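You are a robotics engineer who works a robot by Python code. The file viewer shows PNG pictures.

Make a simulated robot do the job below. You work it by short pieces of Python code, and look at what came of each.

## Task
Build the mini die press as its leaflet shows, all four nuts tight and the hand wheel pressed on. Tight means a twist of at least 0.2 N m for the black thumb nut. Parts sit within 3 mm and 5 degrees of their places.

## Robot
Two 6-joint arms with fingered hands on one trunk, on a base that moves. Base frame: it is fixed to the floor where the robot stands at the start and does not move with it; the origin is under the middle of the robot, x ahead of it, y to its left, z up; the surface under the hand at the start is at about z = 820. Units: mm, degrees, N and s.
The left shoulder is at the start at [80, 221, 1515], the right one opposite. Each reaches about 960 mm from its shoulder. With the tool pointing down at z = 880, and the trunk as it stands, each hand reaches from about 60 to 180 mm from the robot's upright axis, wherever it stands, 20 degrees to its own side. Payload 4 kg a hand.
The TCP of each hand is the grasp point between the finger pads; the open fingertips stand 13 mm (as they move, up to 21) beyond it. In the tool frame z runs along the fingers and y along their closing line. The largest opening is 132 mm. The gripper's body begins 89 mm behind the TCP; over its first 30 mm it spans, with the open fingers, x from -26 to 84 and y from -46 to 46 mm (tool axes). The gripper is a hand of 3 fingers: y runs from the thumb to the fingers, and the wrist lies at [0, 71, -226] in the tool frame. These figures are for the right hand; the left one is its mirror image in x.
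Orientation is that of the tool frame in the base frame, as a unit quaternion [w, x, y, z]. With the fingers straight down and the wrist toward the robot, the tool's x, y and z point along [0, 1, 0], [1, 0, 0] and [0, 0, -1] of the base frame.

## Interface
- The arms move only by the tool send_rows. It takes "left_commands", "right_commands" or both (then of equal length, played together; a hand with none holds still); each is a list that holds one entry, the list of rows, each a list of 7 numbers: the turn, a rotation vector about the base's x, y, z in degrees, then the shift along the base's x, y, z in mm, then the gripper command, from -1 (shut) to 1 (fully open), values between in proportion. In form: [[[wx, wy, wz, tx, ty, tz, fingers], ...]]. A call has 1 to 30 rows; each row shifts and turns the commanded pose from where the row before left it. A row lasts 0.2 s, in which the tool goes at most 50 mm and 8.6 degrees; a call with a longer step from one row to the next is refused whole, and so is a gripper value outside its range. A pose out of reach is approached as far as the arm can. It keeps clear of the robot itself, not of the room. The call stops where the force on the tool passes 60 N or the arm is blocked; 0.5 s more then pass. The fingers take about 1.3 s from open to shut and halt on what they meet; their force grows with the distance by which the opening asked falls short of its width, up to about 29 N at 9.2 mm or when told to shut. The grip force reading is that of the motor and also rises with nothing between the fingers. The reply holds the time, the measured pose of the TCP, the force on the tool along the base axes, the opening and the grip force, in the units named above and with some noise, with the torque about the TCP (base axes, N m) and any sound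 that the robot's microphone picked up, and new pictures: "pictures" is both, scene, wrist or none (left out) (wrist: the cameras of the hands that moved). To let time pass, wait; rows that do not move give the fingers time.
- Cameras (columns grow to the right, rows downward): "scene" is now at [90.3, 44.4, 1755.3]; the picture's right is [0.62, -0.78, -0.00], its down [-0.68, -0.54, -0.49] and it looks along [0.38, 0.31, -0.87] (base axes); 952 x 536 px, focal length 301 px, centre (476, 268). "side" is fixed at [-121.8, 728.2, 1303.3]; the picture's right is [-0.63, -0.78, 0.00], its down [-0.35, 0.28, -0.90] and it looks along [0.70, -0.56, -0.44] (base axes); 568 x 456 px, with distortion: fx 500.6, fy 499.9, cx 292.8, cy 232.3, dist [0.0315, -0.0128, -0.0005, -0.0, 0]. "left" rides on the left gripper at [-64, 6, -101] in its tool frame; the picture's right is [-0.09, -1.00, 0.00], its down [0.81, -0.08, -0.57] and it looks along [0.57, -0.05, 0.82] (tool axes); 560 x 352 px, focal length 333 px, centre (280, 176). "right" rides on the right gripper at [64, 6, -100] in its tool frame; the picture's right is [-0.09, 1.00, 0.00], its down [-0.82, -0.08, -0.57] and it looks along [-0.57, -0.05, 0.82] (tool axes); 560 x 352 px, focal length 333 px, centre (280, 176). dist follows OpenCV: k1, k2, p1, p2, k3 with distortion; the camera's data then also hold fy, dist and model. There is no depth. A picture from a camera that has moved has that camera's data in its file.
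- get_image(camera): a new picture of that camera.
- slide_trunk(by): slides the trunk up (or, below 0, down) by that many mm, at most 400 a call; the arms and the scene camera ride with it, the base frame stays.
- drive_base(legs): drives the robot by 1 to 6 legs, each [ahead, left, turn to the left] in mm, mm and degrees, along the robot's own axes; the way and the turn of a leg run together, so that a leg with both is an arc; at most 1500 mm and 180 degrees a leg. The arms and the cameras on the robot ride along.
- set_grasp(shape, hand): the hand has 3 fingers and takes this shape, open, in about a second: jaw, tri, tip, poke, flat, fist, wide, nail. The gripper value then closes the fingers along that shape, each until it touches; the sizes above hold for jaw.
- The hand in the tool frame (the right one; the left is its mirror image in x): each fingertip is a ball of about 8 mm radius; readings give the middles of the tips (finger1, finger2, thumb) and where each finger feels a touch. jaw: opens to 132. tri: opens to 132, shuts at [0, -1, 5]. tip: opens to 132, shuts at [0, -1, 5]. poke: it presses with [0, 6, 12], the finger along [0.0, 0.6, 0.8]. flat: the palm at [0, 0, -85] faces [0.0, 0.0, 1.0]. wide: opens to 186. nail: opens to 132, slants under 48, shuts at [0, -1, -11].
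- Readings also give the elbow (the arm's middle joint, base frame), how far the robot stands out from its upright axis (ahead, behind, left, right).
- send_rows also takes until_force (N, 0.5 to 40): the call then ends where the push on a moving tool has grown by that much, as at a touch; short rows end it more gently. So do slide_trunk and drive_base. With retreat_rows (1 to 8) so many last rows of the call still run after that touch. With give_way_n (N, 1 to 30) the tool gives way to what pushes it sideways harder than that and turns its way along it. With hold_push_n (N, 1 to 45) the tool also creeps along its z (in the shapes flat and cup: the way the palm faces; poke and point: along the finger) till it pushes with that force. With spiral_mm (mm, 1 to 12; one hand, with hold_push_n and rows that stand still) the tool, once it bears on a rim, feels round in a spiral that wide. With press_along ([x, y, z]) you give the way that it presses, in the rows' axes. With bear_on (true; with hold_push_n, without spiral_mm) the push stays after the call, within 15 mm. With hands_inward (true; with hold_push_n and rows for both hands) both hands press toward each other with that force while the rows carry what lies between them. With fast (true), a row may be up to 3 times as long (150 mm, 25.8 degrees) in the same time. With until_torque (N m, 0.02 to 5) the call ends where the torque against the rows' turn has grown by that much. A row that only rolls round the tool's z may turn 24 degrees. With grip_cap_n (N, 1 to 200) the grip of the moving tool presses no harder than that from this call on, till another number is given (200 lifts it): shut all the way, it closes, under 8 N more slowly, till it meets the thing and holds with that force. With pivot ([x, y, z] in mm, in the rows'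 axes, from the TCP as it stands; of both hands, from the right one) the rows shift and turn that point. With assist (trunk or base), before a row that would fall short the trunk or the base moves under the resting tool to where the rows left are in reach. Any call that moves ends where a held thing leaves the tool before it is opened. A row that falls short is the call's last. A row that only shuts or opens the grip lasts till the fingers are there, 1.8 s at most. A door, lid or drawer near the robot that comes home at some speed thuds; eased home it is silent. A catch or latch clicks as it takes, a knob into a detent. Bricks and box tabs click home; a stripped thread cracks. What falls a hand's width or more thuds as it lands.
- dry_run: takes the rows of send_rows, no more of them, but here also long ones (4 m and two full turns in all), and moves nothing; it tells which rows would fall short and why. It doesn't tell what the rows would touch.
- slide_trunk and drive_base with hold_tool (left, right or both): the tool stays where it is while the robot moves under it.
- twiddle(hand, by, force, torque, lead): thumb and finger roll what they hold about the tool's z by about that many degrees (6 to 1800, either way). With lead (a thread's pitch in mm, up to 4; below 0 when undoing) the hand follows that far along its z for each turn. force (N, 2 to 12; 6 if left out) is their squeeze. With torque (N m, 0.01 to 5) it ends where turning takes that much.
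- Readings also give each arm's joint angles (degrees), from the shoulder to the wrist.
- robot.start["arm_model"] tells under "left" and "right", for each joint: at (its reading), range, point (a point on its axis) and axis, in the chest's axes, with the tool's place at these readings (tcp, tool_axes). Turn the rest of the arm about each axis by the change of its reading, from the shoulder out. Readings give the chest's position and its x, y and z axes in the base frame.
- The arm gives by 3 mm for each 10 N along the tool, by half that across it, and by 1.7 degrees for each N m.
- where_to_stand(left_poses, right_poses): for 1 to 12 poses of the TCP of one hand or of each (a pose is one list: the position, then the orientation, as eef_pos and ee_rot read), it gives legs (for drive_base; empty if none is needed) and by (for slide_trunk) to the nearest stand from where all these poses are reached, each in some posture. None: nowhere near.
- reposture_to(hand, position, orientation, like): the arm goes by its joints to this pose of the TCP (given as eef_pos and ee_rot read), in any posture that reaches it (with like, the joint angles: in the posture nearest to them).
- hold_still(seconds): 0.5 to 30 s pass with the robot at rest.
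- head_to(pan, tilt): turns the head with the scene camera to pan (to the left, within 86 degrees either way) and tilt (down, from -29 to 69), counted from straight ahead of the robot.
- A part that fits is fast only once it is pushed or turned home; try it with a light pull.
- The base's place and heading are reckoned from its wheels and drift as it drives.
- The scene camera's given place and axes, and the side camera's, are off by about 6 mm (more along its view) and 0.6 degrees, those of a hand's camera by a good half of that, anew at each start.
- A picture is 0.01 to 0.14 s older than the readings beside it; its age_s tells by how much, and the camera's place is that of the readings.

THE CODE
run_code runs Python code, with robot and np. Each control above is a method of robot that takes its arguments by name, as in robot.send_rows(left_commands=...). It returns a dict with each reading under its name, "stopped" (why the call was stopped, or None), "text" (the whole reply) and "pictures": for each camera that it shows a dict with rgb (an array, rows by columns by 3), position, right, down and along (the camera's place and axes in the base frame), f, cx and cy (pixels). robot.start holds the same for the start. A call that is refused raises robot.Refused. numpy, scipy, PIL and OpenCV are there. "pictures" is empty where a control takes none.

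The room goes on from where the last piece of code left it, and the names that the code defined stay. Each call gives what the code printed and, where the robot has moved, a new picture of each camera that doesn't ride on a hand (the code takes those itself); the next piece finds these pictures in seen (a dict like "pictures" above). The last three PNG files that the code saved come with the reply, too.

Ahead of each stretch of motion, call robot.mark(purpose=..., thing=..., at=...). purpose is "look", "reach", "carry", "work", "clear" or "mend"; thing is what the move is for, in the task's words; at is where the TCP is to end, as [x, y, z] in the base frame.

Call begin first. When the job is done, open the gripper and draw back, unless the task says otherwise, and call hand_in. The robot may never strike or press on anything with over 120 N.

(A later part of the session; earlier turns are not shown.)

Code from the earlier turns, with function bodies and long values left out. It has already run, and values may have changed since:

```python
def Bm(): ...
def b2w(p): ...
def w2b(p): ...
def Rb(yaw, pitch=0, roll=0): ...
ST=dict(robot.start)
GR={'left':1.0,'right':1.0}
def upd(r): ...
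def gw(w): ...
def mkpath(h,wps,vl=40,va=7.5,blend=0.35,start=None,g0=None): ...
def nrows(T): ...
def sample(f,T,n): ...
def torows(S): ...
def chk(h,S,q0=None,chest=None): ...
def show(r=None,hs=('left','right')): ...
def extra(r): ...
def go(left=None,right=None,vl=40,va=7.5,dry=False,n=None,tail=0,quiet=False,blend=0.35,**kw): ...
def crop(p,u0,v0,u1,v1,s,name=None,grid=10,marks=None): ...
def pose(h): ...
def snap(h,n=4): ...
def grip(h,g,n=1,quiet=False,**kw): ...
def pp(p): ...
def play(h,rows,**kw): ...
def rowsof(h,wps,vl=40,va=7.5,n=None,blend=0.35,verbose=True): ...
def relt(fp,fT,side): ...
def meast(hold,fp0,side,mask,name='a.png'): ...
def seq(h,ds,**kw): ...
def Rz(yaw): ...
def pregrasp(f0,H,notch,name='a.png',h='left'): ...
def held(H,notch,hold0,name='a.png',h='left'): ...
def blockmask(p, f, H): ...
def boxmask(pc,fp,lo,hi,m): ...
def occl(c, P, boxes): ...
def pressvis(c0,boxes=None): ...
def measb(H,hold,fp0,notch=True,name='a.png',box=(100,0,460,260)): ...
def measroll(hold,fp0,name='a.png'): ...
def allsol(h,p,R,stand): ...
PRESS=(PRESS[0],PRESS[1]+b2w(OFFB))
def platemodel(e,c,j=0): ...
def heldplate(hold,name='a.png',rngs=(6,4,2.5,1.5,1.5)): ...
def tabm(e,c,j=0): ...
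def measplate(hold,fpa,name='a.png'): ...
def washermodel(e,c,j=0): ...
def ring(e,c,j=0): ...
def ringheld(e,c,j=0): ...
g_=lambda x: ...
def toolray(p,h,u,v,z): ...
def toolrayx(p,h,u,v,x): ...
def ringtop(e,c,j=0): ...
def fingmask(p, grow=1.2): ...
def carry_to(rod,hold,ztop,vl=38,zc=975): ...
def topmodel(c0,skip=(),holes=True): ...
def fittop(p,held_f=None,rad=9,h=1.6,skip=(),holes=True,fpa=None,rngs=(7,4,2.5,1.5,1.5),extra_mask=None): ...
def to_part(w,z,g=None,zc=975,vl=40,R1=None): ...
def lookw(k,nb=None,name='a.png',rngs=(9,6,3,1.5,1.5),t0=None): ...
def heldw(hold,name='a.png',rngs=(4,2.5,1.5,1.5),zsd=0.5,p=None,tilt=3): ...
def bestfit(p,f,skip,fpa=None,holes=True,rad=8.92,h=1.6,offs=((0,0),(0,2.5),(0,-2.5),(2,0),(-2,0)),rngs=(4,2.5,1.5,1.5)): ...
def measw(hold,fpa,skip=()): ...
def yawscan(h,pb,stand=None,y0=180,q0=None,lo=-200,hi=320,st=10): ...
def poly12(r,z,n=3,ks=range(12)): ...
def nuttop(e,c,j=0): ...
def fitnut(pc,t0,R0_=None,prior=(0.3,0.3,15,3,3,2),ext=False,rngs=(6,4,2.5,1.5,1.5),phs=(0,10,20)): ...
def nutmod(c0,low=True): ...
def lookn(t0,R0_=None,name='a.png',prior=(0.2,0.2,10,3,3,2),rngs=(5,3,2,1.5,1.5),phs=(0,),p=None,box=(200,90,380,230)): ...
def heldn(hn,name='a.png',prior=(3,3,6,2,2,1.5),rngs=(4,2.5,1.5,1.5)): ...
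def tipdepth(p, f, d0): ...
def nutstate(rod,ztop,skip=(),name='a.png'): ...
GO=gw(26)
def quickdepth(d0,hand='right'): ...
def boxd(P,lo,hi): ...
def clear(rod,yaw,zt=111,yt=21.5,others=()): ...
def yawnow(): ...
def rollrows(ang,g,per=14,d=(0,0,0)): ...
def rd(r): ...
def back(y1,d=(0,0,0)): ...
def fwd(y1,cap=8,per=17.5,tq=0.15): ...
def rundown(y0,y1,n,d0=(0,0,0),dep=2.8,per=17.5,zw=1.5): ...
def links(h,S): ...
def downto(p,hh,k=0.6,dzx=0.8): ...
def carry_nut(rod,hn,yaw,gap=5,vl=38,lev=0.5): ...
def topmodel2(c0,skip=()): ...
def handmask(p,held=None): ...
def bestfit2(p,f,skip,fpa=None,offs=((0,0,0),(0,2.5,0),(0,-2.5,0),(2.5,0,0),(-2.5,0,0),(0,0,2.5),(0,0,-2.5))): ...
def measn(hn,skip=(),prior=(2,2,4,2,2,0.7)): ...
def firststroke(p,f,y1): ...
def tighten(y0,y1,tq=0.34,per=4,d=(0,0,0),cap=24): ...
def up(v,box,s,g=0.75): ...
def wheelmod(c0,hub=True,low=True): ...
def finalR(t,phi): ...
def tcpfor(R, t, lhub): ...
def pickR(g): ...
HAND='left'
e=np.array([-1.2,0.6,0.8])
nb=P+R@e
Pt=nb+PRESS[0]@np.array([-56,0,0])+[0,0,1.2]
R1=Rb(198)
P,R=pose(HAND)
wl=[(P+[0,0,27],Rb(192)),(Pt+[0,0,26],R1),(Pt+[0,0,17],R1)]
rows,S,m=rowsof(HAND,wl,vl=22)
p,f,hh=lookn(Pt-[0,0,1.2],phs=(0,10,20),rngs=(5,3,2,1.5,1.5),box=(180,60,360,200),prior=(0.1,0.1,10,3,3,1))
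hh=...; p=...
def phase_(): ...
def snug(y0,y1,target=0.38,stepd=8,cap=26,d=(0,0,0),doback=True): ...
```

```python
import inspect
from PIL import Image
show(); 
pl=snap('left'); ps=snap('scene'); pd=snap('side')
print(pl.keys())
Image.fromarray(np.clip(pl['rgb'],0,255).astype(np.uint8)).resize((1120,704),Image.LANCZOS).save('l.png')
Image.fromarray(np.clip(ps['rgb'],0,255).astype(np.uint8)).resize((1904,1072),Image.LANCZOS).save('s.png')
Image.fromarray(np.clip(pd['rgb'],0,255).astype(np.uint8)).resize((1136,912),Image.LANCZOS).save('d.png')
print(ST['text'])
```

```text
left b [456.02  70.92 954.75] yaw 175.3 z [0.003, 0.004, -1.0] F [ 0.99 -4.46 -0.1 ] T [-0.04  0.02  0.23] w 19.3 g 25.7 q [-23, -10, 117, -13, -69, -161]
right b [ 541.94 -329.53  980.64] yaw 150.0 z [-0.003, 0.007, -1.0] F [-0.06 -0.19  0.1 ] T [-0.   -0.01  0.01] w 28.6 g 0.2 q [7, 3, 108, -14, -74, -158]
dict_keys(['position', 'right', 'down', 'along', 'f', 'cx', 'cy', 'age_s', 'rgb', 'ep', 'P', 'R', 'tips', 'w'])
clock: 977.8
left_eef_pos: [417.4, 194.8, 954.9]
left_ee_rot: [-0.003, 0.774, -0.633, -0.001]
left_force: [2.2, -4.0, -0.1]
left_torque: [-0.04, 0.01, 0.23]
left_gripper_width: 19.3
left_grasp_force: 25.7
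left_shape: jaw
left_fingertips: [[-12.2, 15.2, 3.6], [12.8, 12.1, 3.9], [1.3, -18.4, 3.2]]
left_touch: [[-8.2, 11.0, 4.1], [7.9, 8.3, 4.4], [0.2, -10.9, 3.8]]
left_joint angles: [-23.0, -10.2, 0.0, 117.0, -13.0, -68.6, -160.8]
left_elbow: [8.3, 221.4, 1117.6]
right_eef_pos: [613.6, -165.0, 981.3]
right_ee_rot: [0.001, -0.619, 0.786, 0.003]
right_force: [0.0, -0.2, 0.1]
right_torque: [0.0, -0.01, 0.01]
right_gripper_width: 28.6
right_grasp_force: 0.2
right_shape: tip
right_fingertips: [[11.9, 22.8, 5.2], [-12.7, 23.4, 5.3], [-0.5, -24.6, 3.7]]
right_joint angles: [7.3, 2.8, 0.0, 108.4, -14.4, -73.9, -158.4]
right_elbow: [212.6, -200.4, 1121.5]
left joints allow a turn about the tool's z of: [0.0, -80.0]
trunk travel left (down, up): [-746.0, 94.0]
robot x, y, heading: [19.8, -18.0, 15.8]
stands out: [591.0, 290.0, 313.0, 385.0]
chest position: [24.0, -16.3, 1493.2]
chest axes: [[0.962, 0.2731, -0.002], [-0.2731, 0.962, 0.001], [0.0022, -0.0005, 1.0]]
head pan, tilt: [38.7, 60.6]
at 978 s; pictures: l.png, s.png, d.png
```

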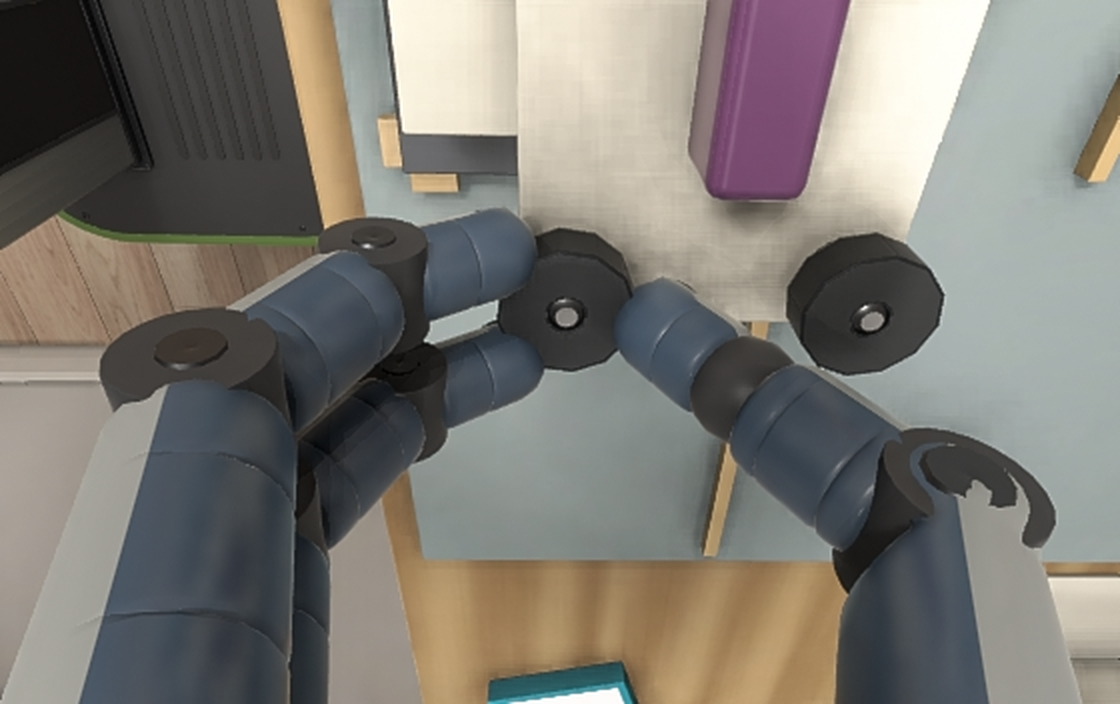

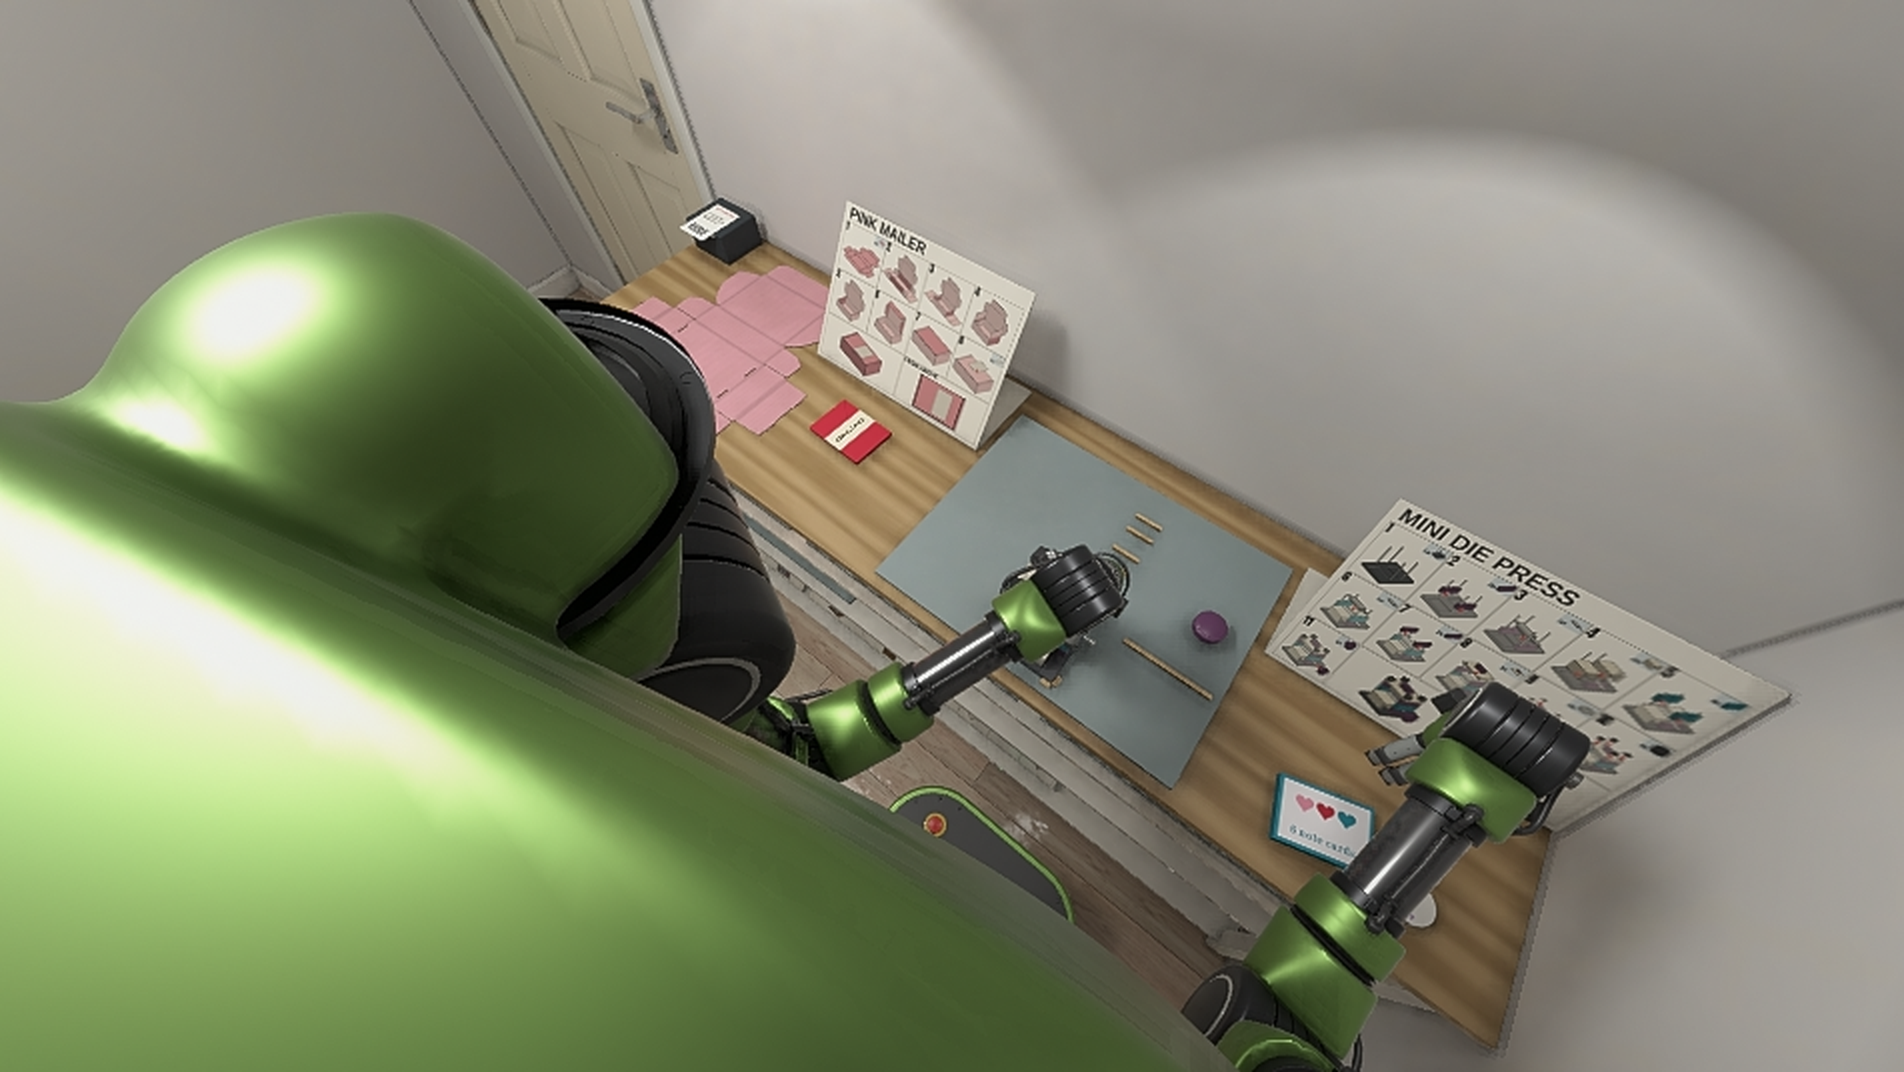

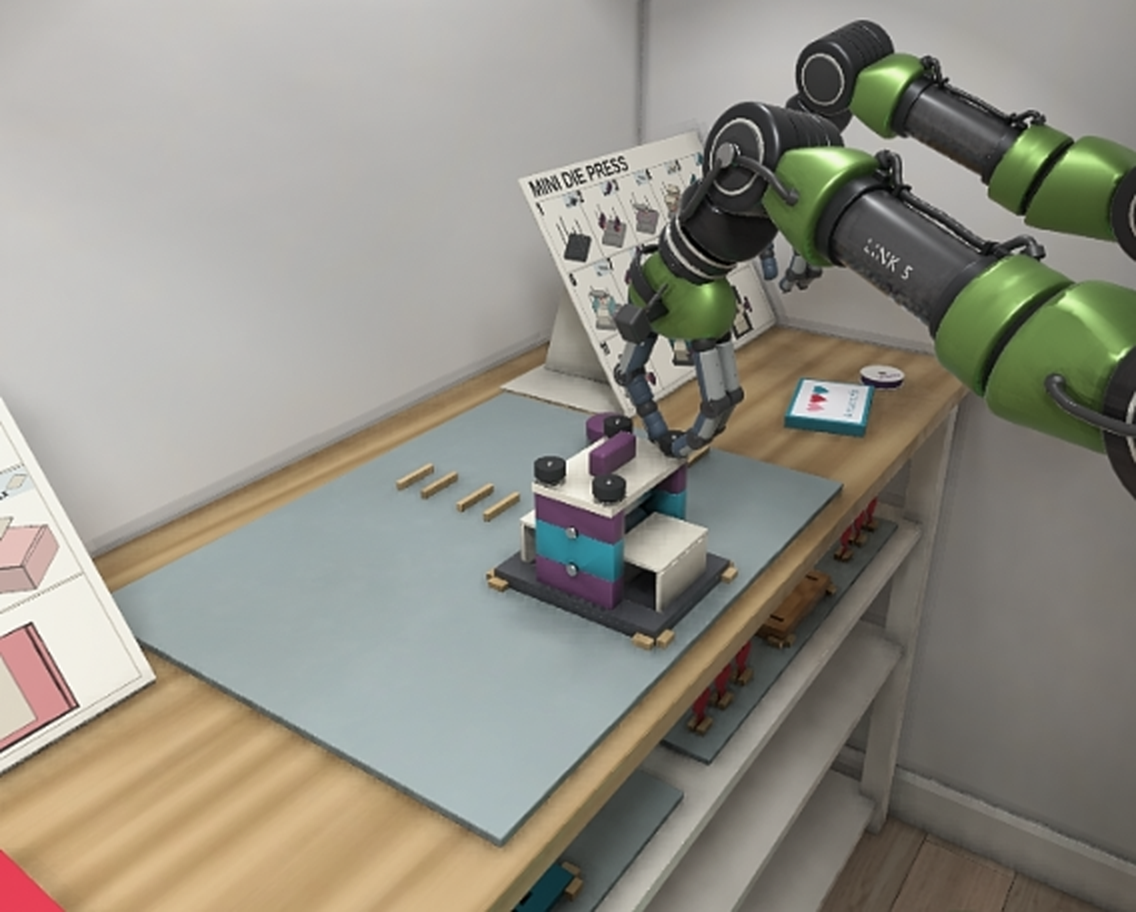

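```python
PL,RL=pose('left'); PR,RR=pose('right')
tFR=pp([-28,-49,110.5])
print(w2b(tFR))
wl=[(PL+[0,0,30],RL,GO),(b2w([448,200,1005]),Rb(196),GO),(b2w([440,428,1000]),Rb(228),GO)]
f,T=mkpath('left',wl,40,7.5,g0=GO); SL=sample(f,T,nrows(T)); print(chk('left',SL))
wr=[(tFR+b2w([8,-60,36]),Rb(192),GO),(tFR+b2w([0,0,22]),Rb(198),GO)]
f,T=mkpath('right',wr,40,7.5); SR=sample(f,T,nrows(T)); print(chk('right',SR))
from scipy.spatial.distance import cdist
for lag in (1,2,3,4):
    A=[SL[0]]+SL; B=[SR[0]]*(lag+1)+SR
    n=max(len(A),len(B)); A=A+[A[-1]]*(n-len(A)); B=B+[B[-1]]*(n-len(B))
    la=links('left',A); lb=links('right',B)
    print(lag,n,[int(cdist(a,b).min()) for a,b in zip(la,lb)])
```

```text
[454.4  71.  952.5]
([11, 10, 10, 10, 10, 10, 9, 8, 7, 7, 7, 7, 8], array([  31.74,   -3.16,  117.96,  -10.93,  -76.39, -164.42]))
([14, 14, 14, 14, 15, 15, 16, 17, 17, 17, 18, 18, 19, 19], array([ -45.66,    6.19,  102.94,  -17.87,  -73.33, -153.22]))
1 16 [356, 356, 357, 368, 376, 381, 381, 381, 380, 375, 366, 354, 337, 312, 289, 280]
2 17 [356, 356, 357, 377, 399, 407, 411, 412, 411, 406, 397, 384, 366, 341, 312, 289, 280]
3 18 [356, 356, 357, 377, 408, 429, 437, 440, 435, 427, 416, 403, 386, 367, 341, 312, 289, 280]
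4 19 [356, 356, 357, 377, 408, 436, 441, 441, 437, 432, 426, 417, 404, 386, 367, 341, 312, 289, 280]
at 978 s; pictures: none, as the robot has not moved
```

```python
robot.mark(purpose='reach',thing='black thumb nut (front right), second round of tightening',at=[float(x) for x in tFR])
rl=[[0,0,0,0,0,0,GO]]+torows(SL)
rr=[[0,0,0,0,0,0,GR['right']]]+torows(SR)+[[0,0,0,0,0,0,GO]]
n=max(len(rl),len(rr)); rl+= [[0,0,0,0,0,0,GO]]*(n-len(rl)); rr+=[[0,0,0,0,0,0,GO]]*(n-len(rr))
# open first (short row on its own so the fingers are off the nut before the lift)
r=play('left',[[0,0,0,0,0,0,GO]]); print(r['left_gripper_width'],r['left_torque'])
PL,RL=pose('left')
wl=[(PL+[0,0,30],RL,GO),(b2w([448,200,1005]),Rb(196),GO),(b2w([440,428,1000]),Rb(228),GO)]
f,T=mkpath('left',wl,40,7.5,g0=GO); SL=sample(f,T,nrows(T)); rl=torows(SL); rr=torows(SR)+[[0,0,0,0,0,0,GO]]
n=max(len(rl),len(rr)); rl+= [[0,0,0,0,0,0,GO]]*(n-len(rl)); rr+=[[0,0,0,0,0,0,GO]]*(n-len(rr))
r=upd(robot.send_rows(left_commands=[rl],right_commands=[rr])); GR['left']=GO; GR['right']=GO
show(r); extra(r)
HAND='right'
p,f,hh=lookn(tFR,phs=(0,10,20),box=(160,60,400,240))
```

```text
23.4 [0.02, 0.01, 0.01]
left b [ 437.04  427.02 1001.35] yaw -133.0 z [0.002, 0.002, -1.0] F [ 0.32  0.01 -0.1 ] T [ 0.   -0.02 -0.01] w 27.3 g 0.0 q [32, -4, 119, -10, -76, -165]
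right b [452.85  70.82 972.51] yaw -162.0 z [0.0, -0.001, -1.0] F [ 0.24 -0.59 -0.7 ] T [0.01 0.04 0.  ] w 26.9 g 0.1 q [-45, 6, 104, -18, -73, -153]
  | left joints allow a turn about the tool's z of: [0.0, -80.0]
  | right joints allow a turn about the tool's z of: [80.0, -10.0]
fit n 64 med 0.17 inl 0.86 x [ -0.03  -0.03 -13.33   0.47   0.67  -0.2 ] sd [0.2  0.2  1.35 0.06 0.22 0.41]
nut [454.61  71.79 952.3 ] in hand [-0.41 -1.97 20.21] normal [-0.  0.  1.] phase 6.7
at 984 s; pictures: scene, side, a.png
```

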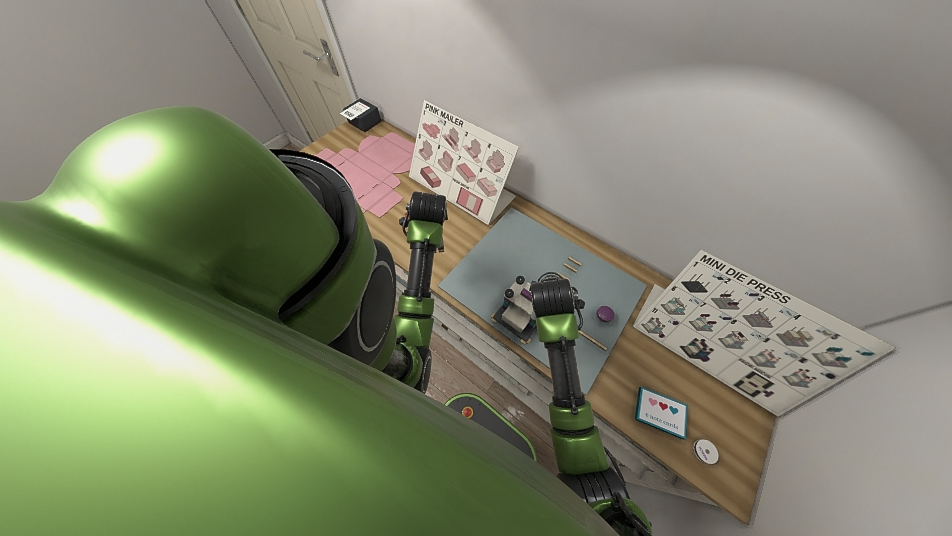

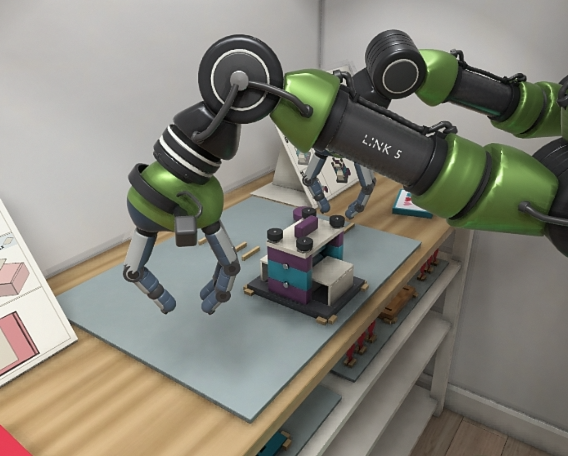

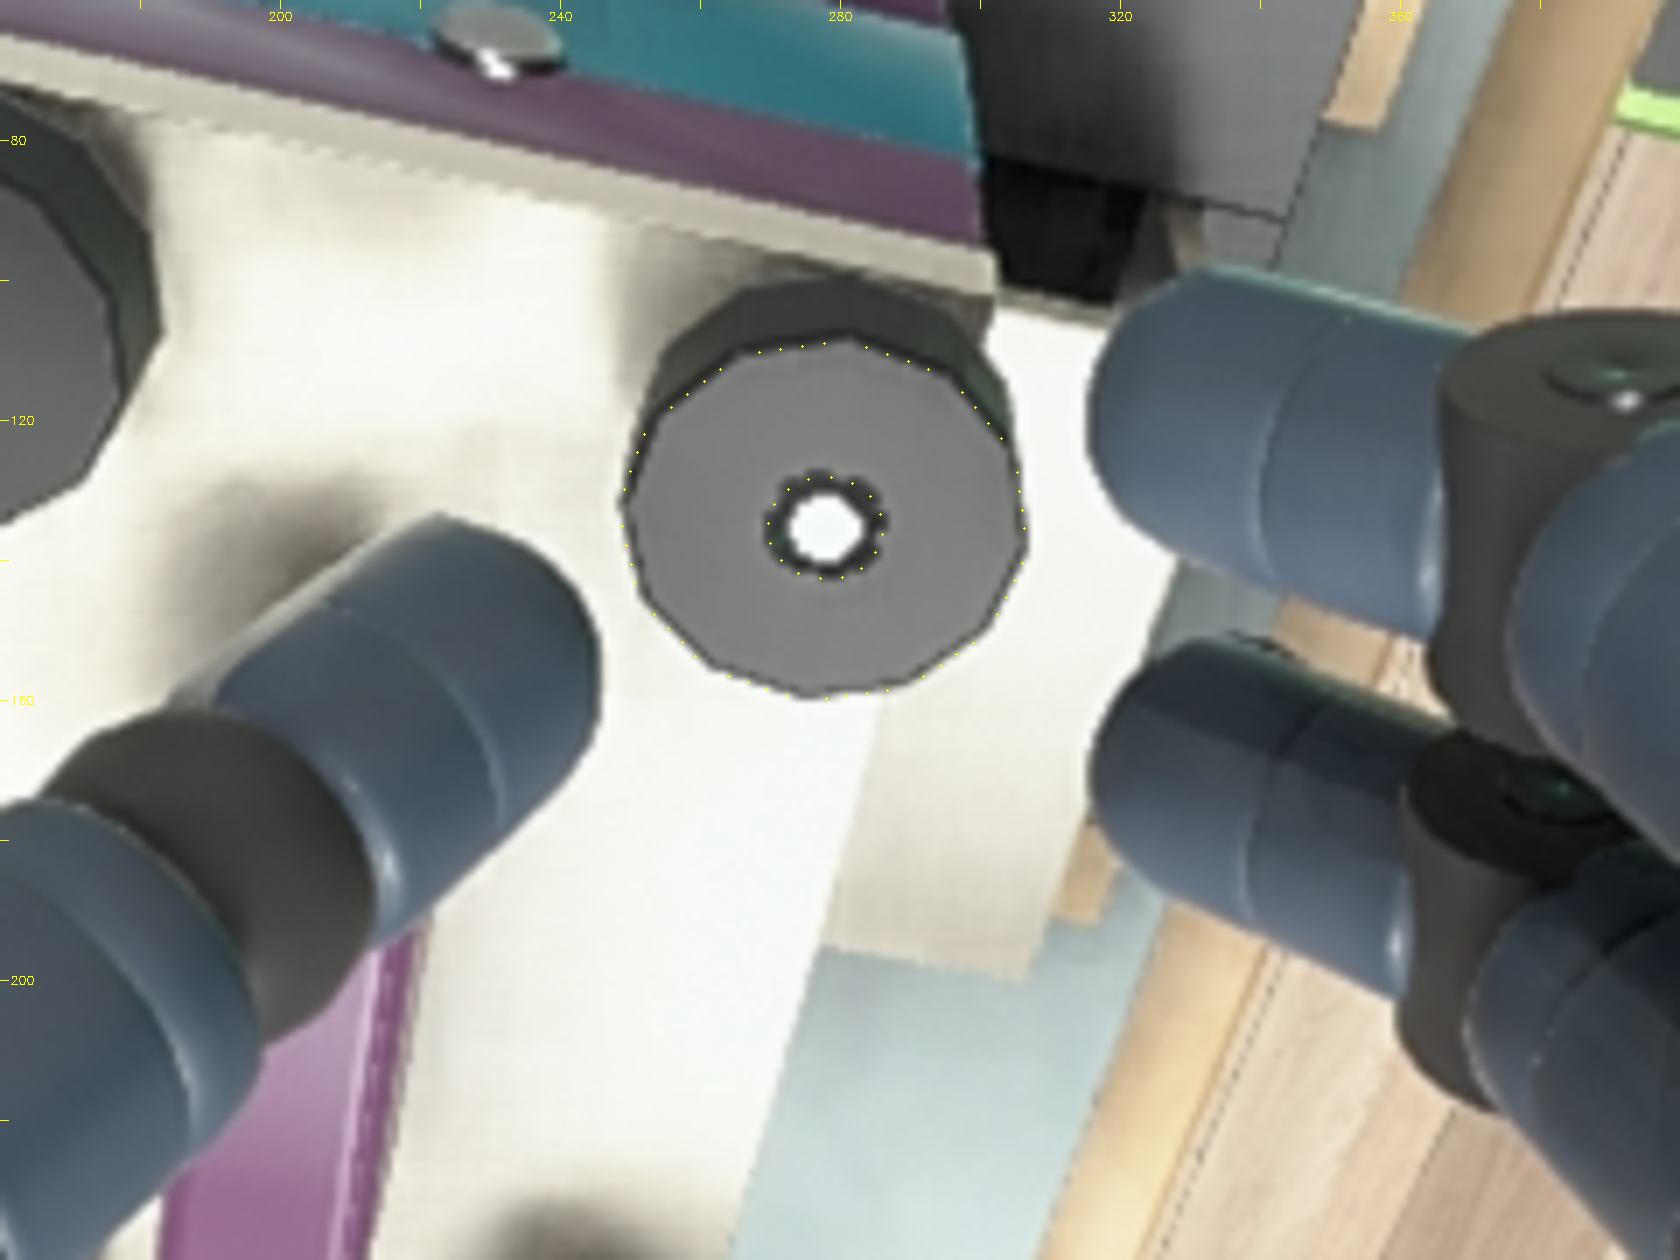

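```python
downto(p,hh,k=0.7,dzx=0.0)
p,f,hh=quickdepth(0); print(hh[1])
```

```text
[  2.9    1.34 -18.41]
right b [456.63  73.56 958.25] yaw -161.9 z [-0.0, -0.001, -1.0] F [ 0.7 -0.1 -0.5] T [-0.02 -0.02  0.01] w 26.9 g 0.1 q [-45, 6, 101, -18, -70, -153]
  | right joints allow a turn about the tool's z of: [80.0, -10.0]
   nut in hand [-0.15  2.06  4.86] phase 5.8 tip depth [136.77  -0.05]
[-0.15  2.06  4.86]
at 986 s; pictures: scene, side
```

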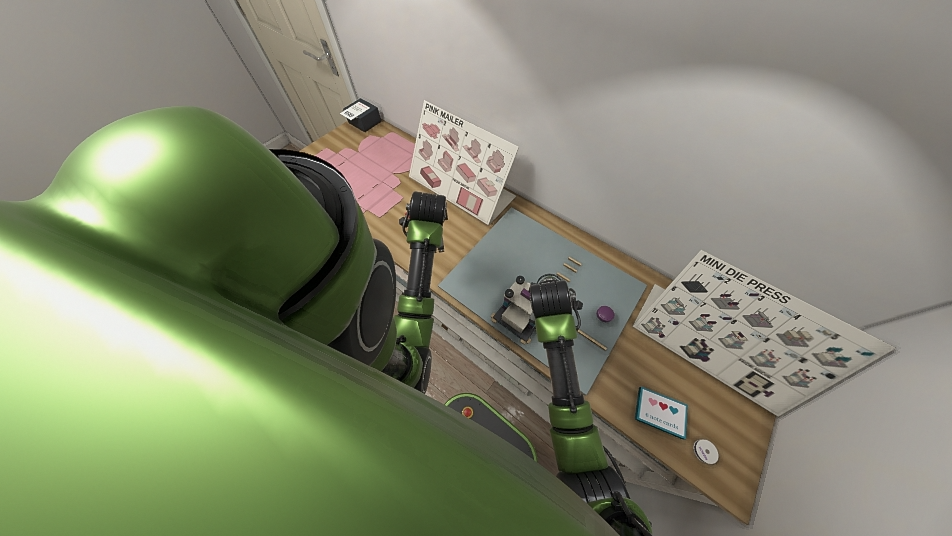

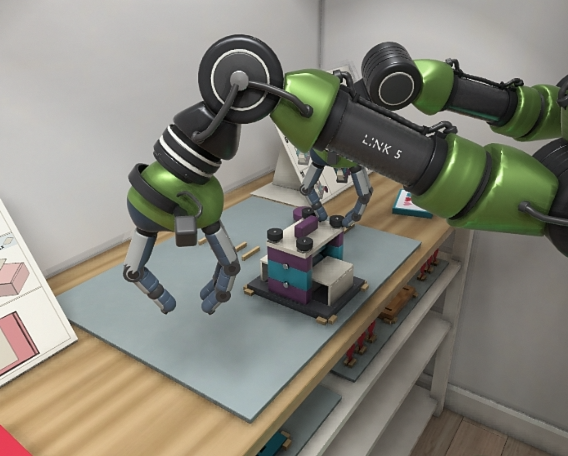

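```python
show(None,['right'])
seq('right',[[-0.3,-0.1,-2.0],[0,0,-1.2],[0,0,0]])
p,f,hh=quickdepth(0); print(hh[1])
```

```text
right b [456.63  73.56 958.25] yaw -161.9 z [-0.0, -0.001, -1.0] F [ 0.7 -0.1 -0.5] T [-0.02 -0.02  0.01] w 26.9 g 0.1 q [-45, 6, 101, -18, -70, -153]
right b [452.78  73.46 953.79] yaw -162.0 z [-0.002, -0.001, -1.0] F [1.   0.23 0.4 ] T [ 0.01 -0.02 -0.03] w 26.9 g 0.0 q [-45, 6, 100, -18, -70, -152]
  | right joints allow a turn about the tool's z of: [80.0, -10.0]
   nut in hand [0.33 1.32 1.95] phase 5.8 tip depth [138.6    0.05]
[0.33 1.32 1.95]
at 986 s; pictures: scene, side
```

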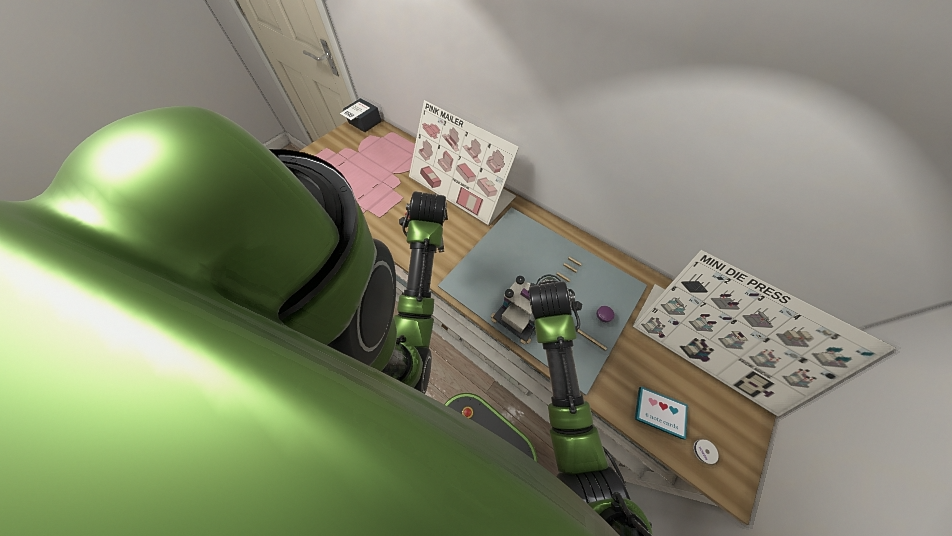

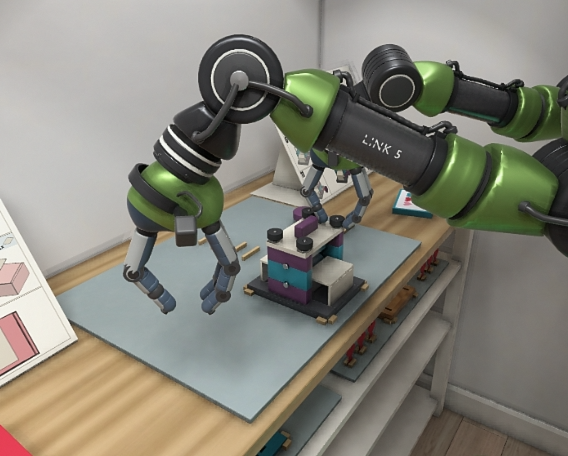

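```python
robot.mark(purpose='work',thing='black thumb nut (front right), tighten',at=[float(x) for x in pose('right')[0]])
def snug2(y1,target=0.36,steps=(20,12,12,12,12,12),cap=29,dz=0.0):
    r=play(HAND,[[0,0,0,0,0,dz,-1],[0,0,0,0,0,0,-1]],grip_cap_n=cap); T=r[HAND+'_torque'][2]
    ph,hh=phase_(); print('gripped T',T,'phase %.1f'%ph,hh,r[HAND+'_grasp_force'],r[HAND+'_touch'])
    for s in steps:
        a=min(s,yawnow()-y1)
        if a<2: break
        r=play(HAND,rollrows(a,-1,3.0),until_torque=max(target+0.05-T,0.08)); T=r[HAND+'_torque'][2]
        print('yaw %.1f T %.2f phase %.1f'%(yawnow(),T,phase_()[0]),'F',w2b(r[HAND+'_force']),'g',r[HAND+'_grasp_force'],(r['stopped'] or '')[:80],[l for l in r['text'].split('\n') if 'sound' in l or 'crack' in l] or '')
        if r['stopped'] or T>=target: break
    return T
T=snug2(124,dz=-0.6)
```

```text
gripped T -0.03 phase 6.7 [1.4  1.95 1.01] 28.7 [[9.1, 12.8, 4.4], [-8.5, 12.2, 5.4], [0.0, -11.7, 2.8]]
yaw 178.5 T 0.26 phase 5.8 F [ 0.31 -2.49 -0.3 ] g 29.3  
yaw 166.8 T 0.41 phase 28.5 F [ 0.51 -6.82  0.3 ] g 29.0
at 991 s; pictures: scene, side
```

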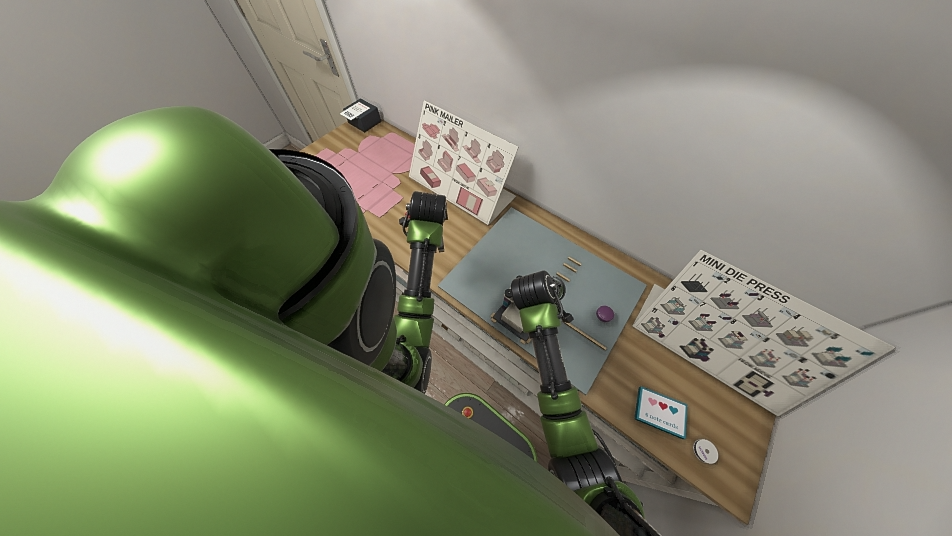

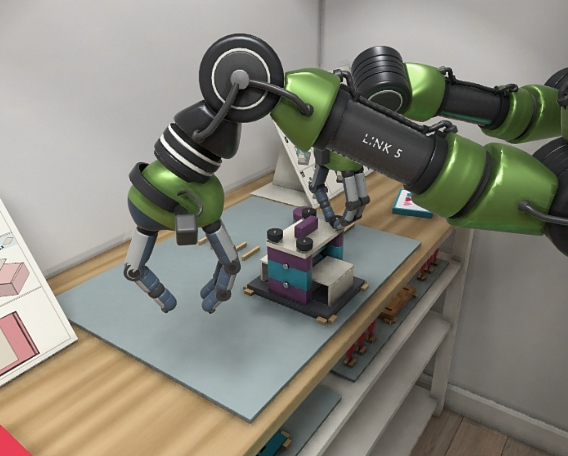

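```python
tBL=pp([28,49,110.5])
robot.mark(purpose='reach',thing='black thumb nut (back left), second round of tightening',at=[float(x) for x in tBL])
r=play('right',[[0,0,0,0,0,0,GO]]); 
PR,RR=pose('right')
wr=[(PR+[0,0,30],RR,GO),(tBL+b2w([-8,-14,32]),Rb(174),GO),(tBL+b2w([0,0,22]),Rb(175),GO)]
rows,S,m=rowsof('right',wr,vl=30)
la=links('left',[(*pose('left'),0)])[0]; print([int(cdist(la,b).min()) for b in links('right',S)])
if m>3:
    r=play('right',rows+[[0,0,0,0,0,0,GO]]); show(r,['right'])
    p,f,hh=lookn(tBL,phs=(0,10,20),box=(160,60,400,240))
```

```text
right 7 min margin 27 q [ -51.   26.   75.  -33.  -78. -124.]
[244, 245, 243, 232, 220, 209, 200, 197]
right b [509.55 170.88 973.2 ] yaw 173.8 z [0.008, 0.008, -1.0] F [ 0.62 -0.39  1.7 ] T [-0.01 -0.01 -0.02] w 26.5 g 0.2 q [-51, 26, 76, -34, -78, -123]
fit n 64 med 0.13 inl 0.88 x [  0.01  -0.04 -10.77   0.02   1.07  -1.31] sd [0.2  0.21 1.46 0.07 0.21 0.4 ]
nut [510.42 170.07 951.19] in hand [ 0.91 -0.79 22.02] normal [-0. -0.  1.] phase 19.2
at 995 s; pictures: scene, side, a.png
```

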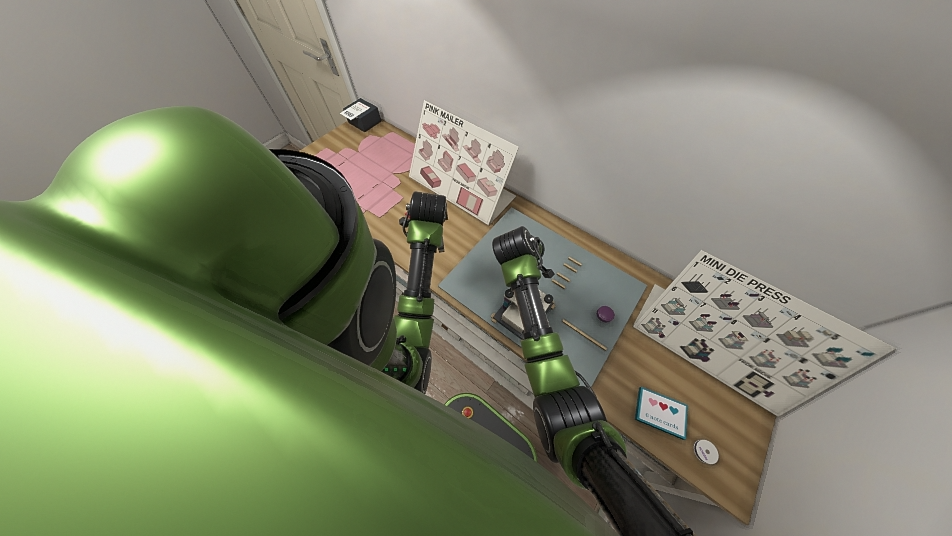

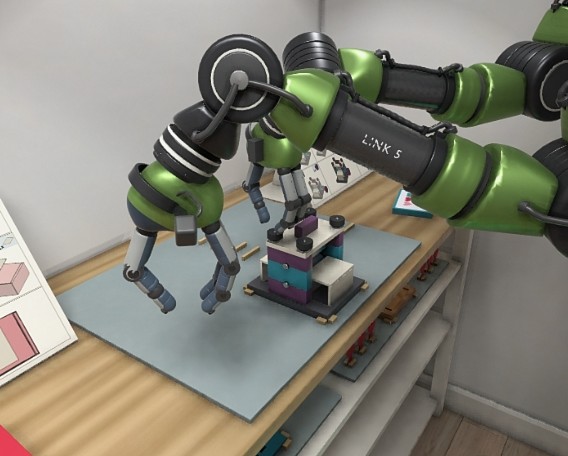

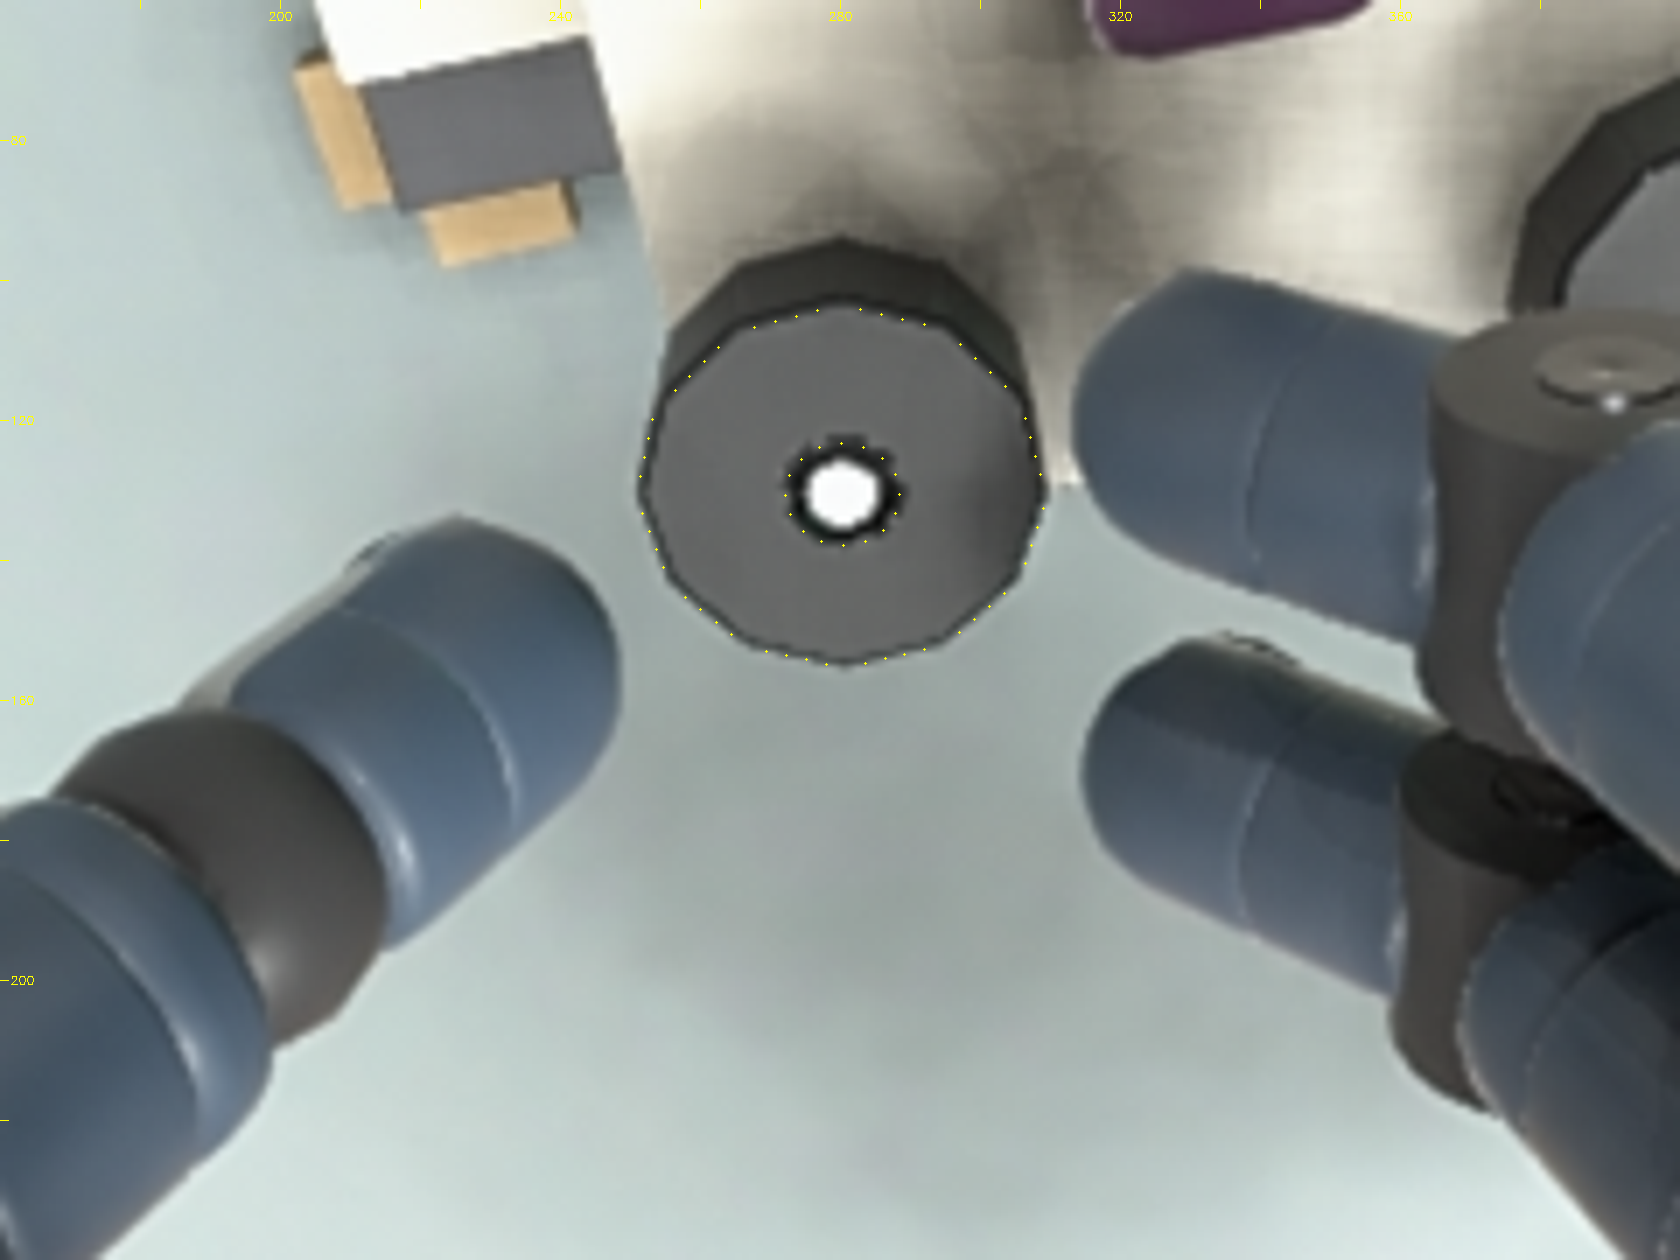

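```python
downto(p,hh,k=0.7,dzx=0.0)
p,f,hh=quickdepth(0); print(hh[1])
```

```text
[  2.05  -0.96 -20.21]
right b [513.23 168.65 953.7 ] yaw 173.8 z [0.006, 0.008, -1.0] F [ 0.44  0.08 -0.4 ] T [-0.04 -0.02  0.02] w 26.5 g 0.1 q [-51, 26, 72, -34, -75, -121]
  | right joints allow a turn about the tool's z of: [110.0, -40.0]
   nut in hand [0.09 1.51 1.2 ] phase 19.6 tip depth [150.49  -0.05]
[0.09 1.51 1.2 ]
at 996 s; pictures: scene, side
```

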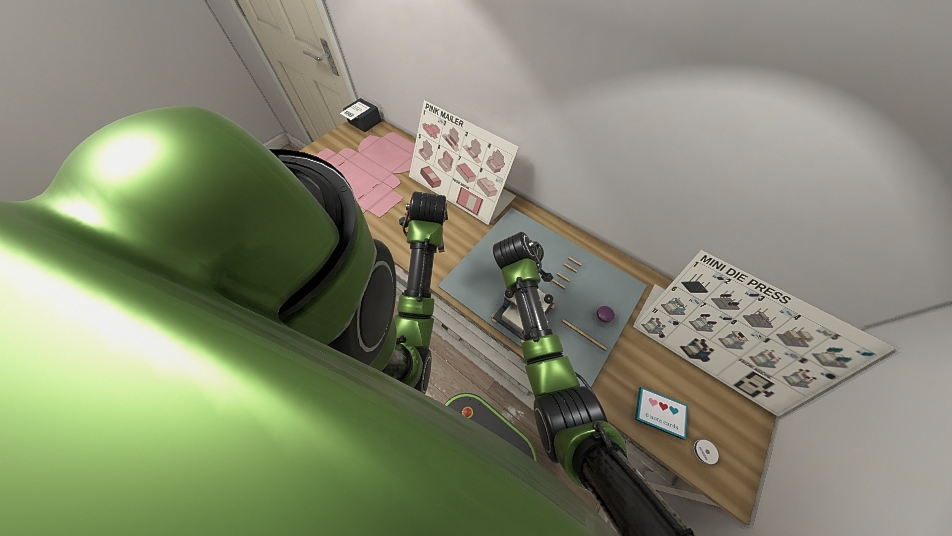

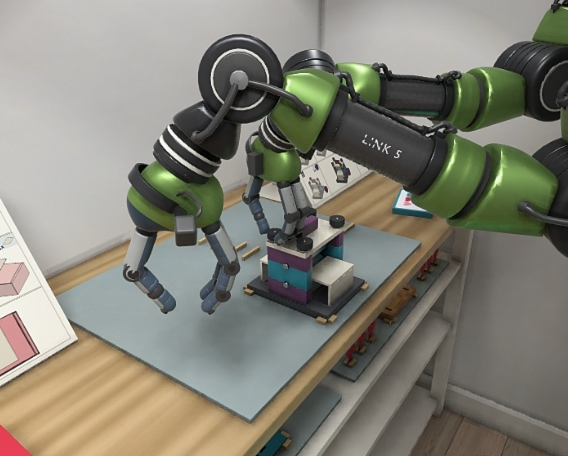

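```python
robot.mark(purpose='work',thing='black thumb nut (back left), tighten',at=[float(x) for x in pose('right')[0]])
T=snug2(95,target=0.35,steps=(22,10,10,10,10,10,10))
```

```text
gripped T 0.16 phase 17.7 [0.03 1.35 0.91] 29.1 [[8.3, 12.3, 5.2], [-8.7, 10.8, 4.5], [0.6, -10.7, 3.4]]
yaw 151.9 T 0.20 phase 17.5 F [-3.66 -2.89  0.1 ] g 29.1  
yaw 142.3 T 0.22 phase 10.8 F [-3.69 -1.94 -2.6 ] g 29.3  
yaw 132.1 T 0.28 phase 2.9 F [-3.9 -2.3 -2.2] g 29.1  
yaw 122.3 T 0.30 phase 25.1 F [-4.42 -1.21 -4.1 ] g 28.5  
yaw 112.5 T 0.42 phase 18.1 F [-6.93 -3.39 -2.2 ] g 29.3
at 1005 s; pictures: scene, side
```

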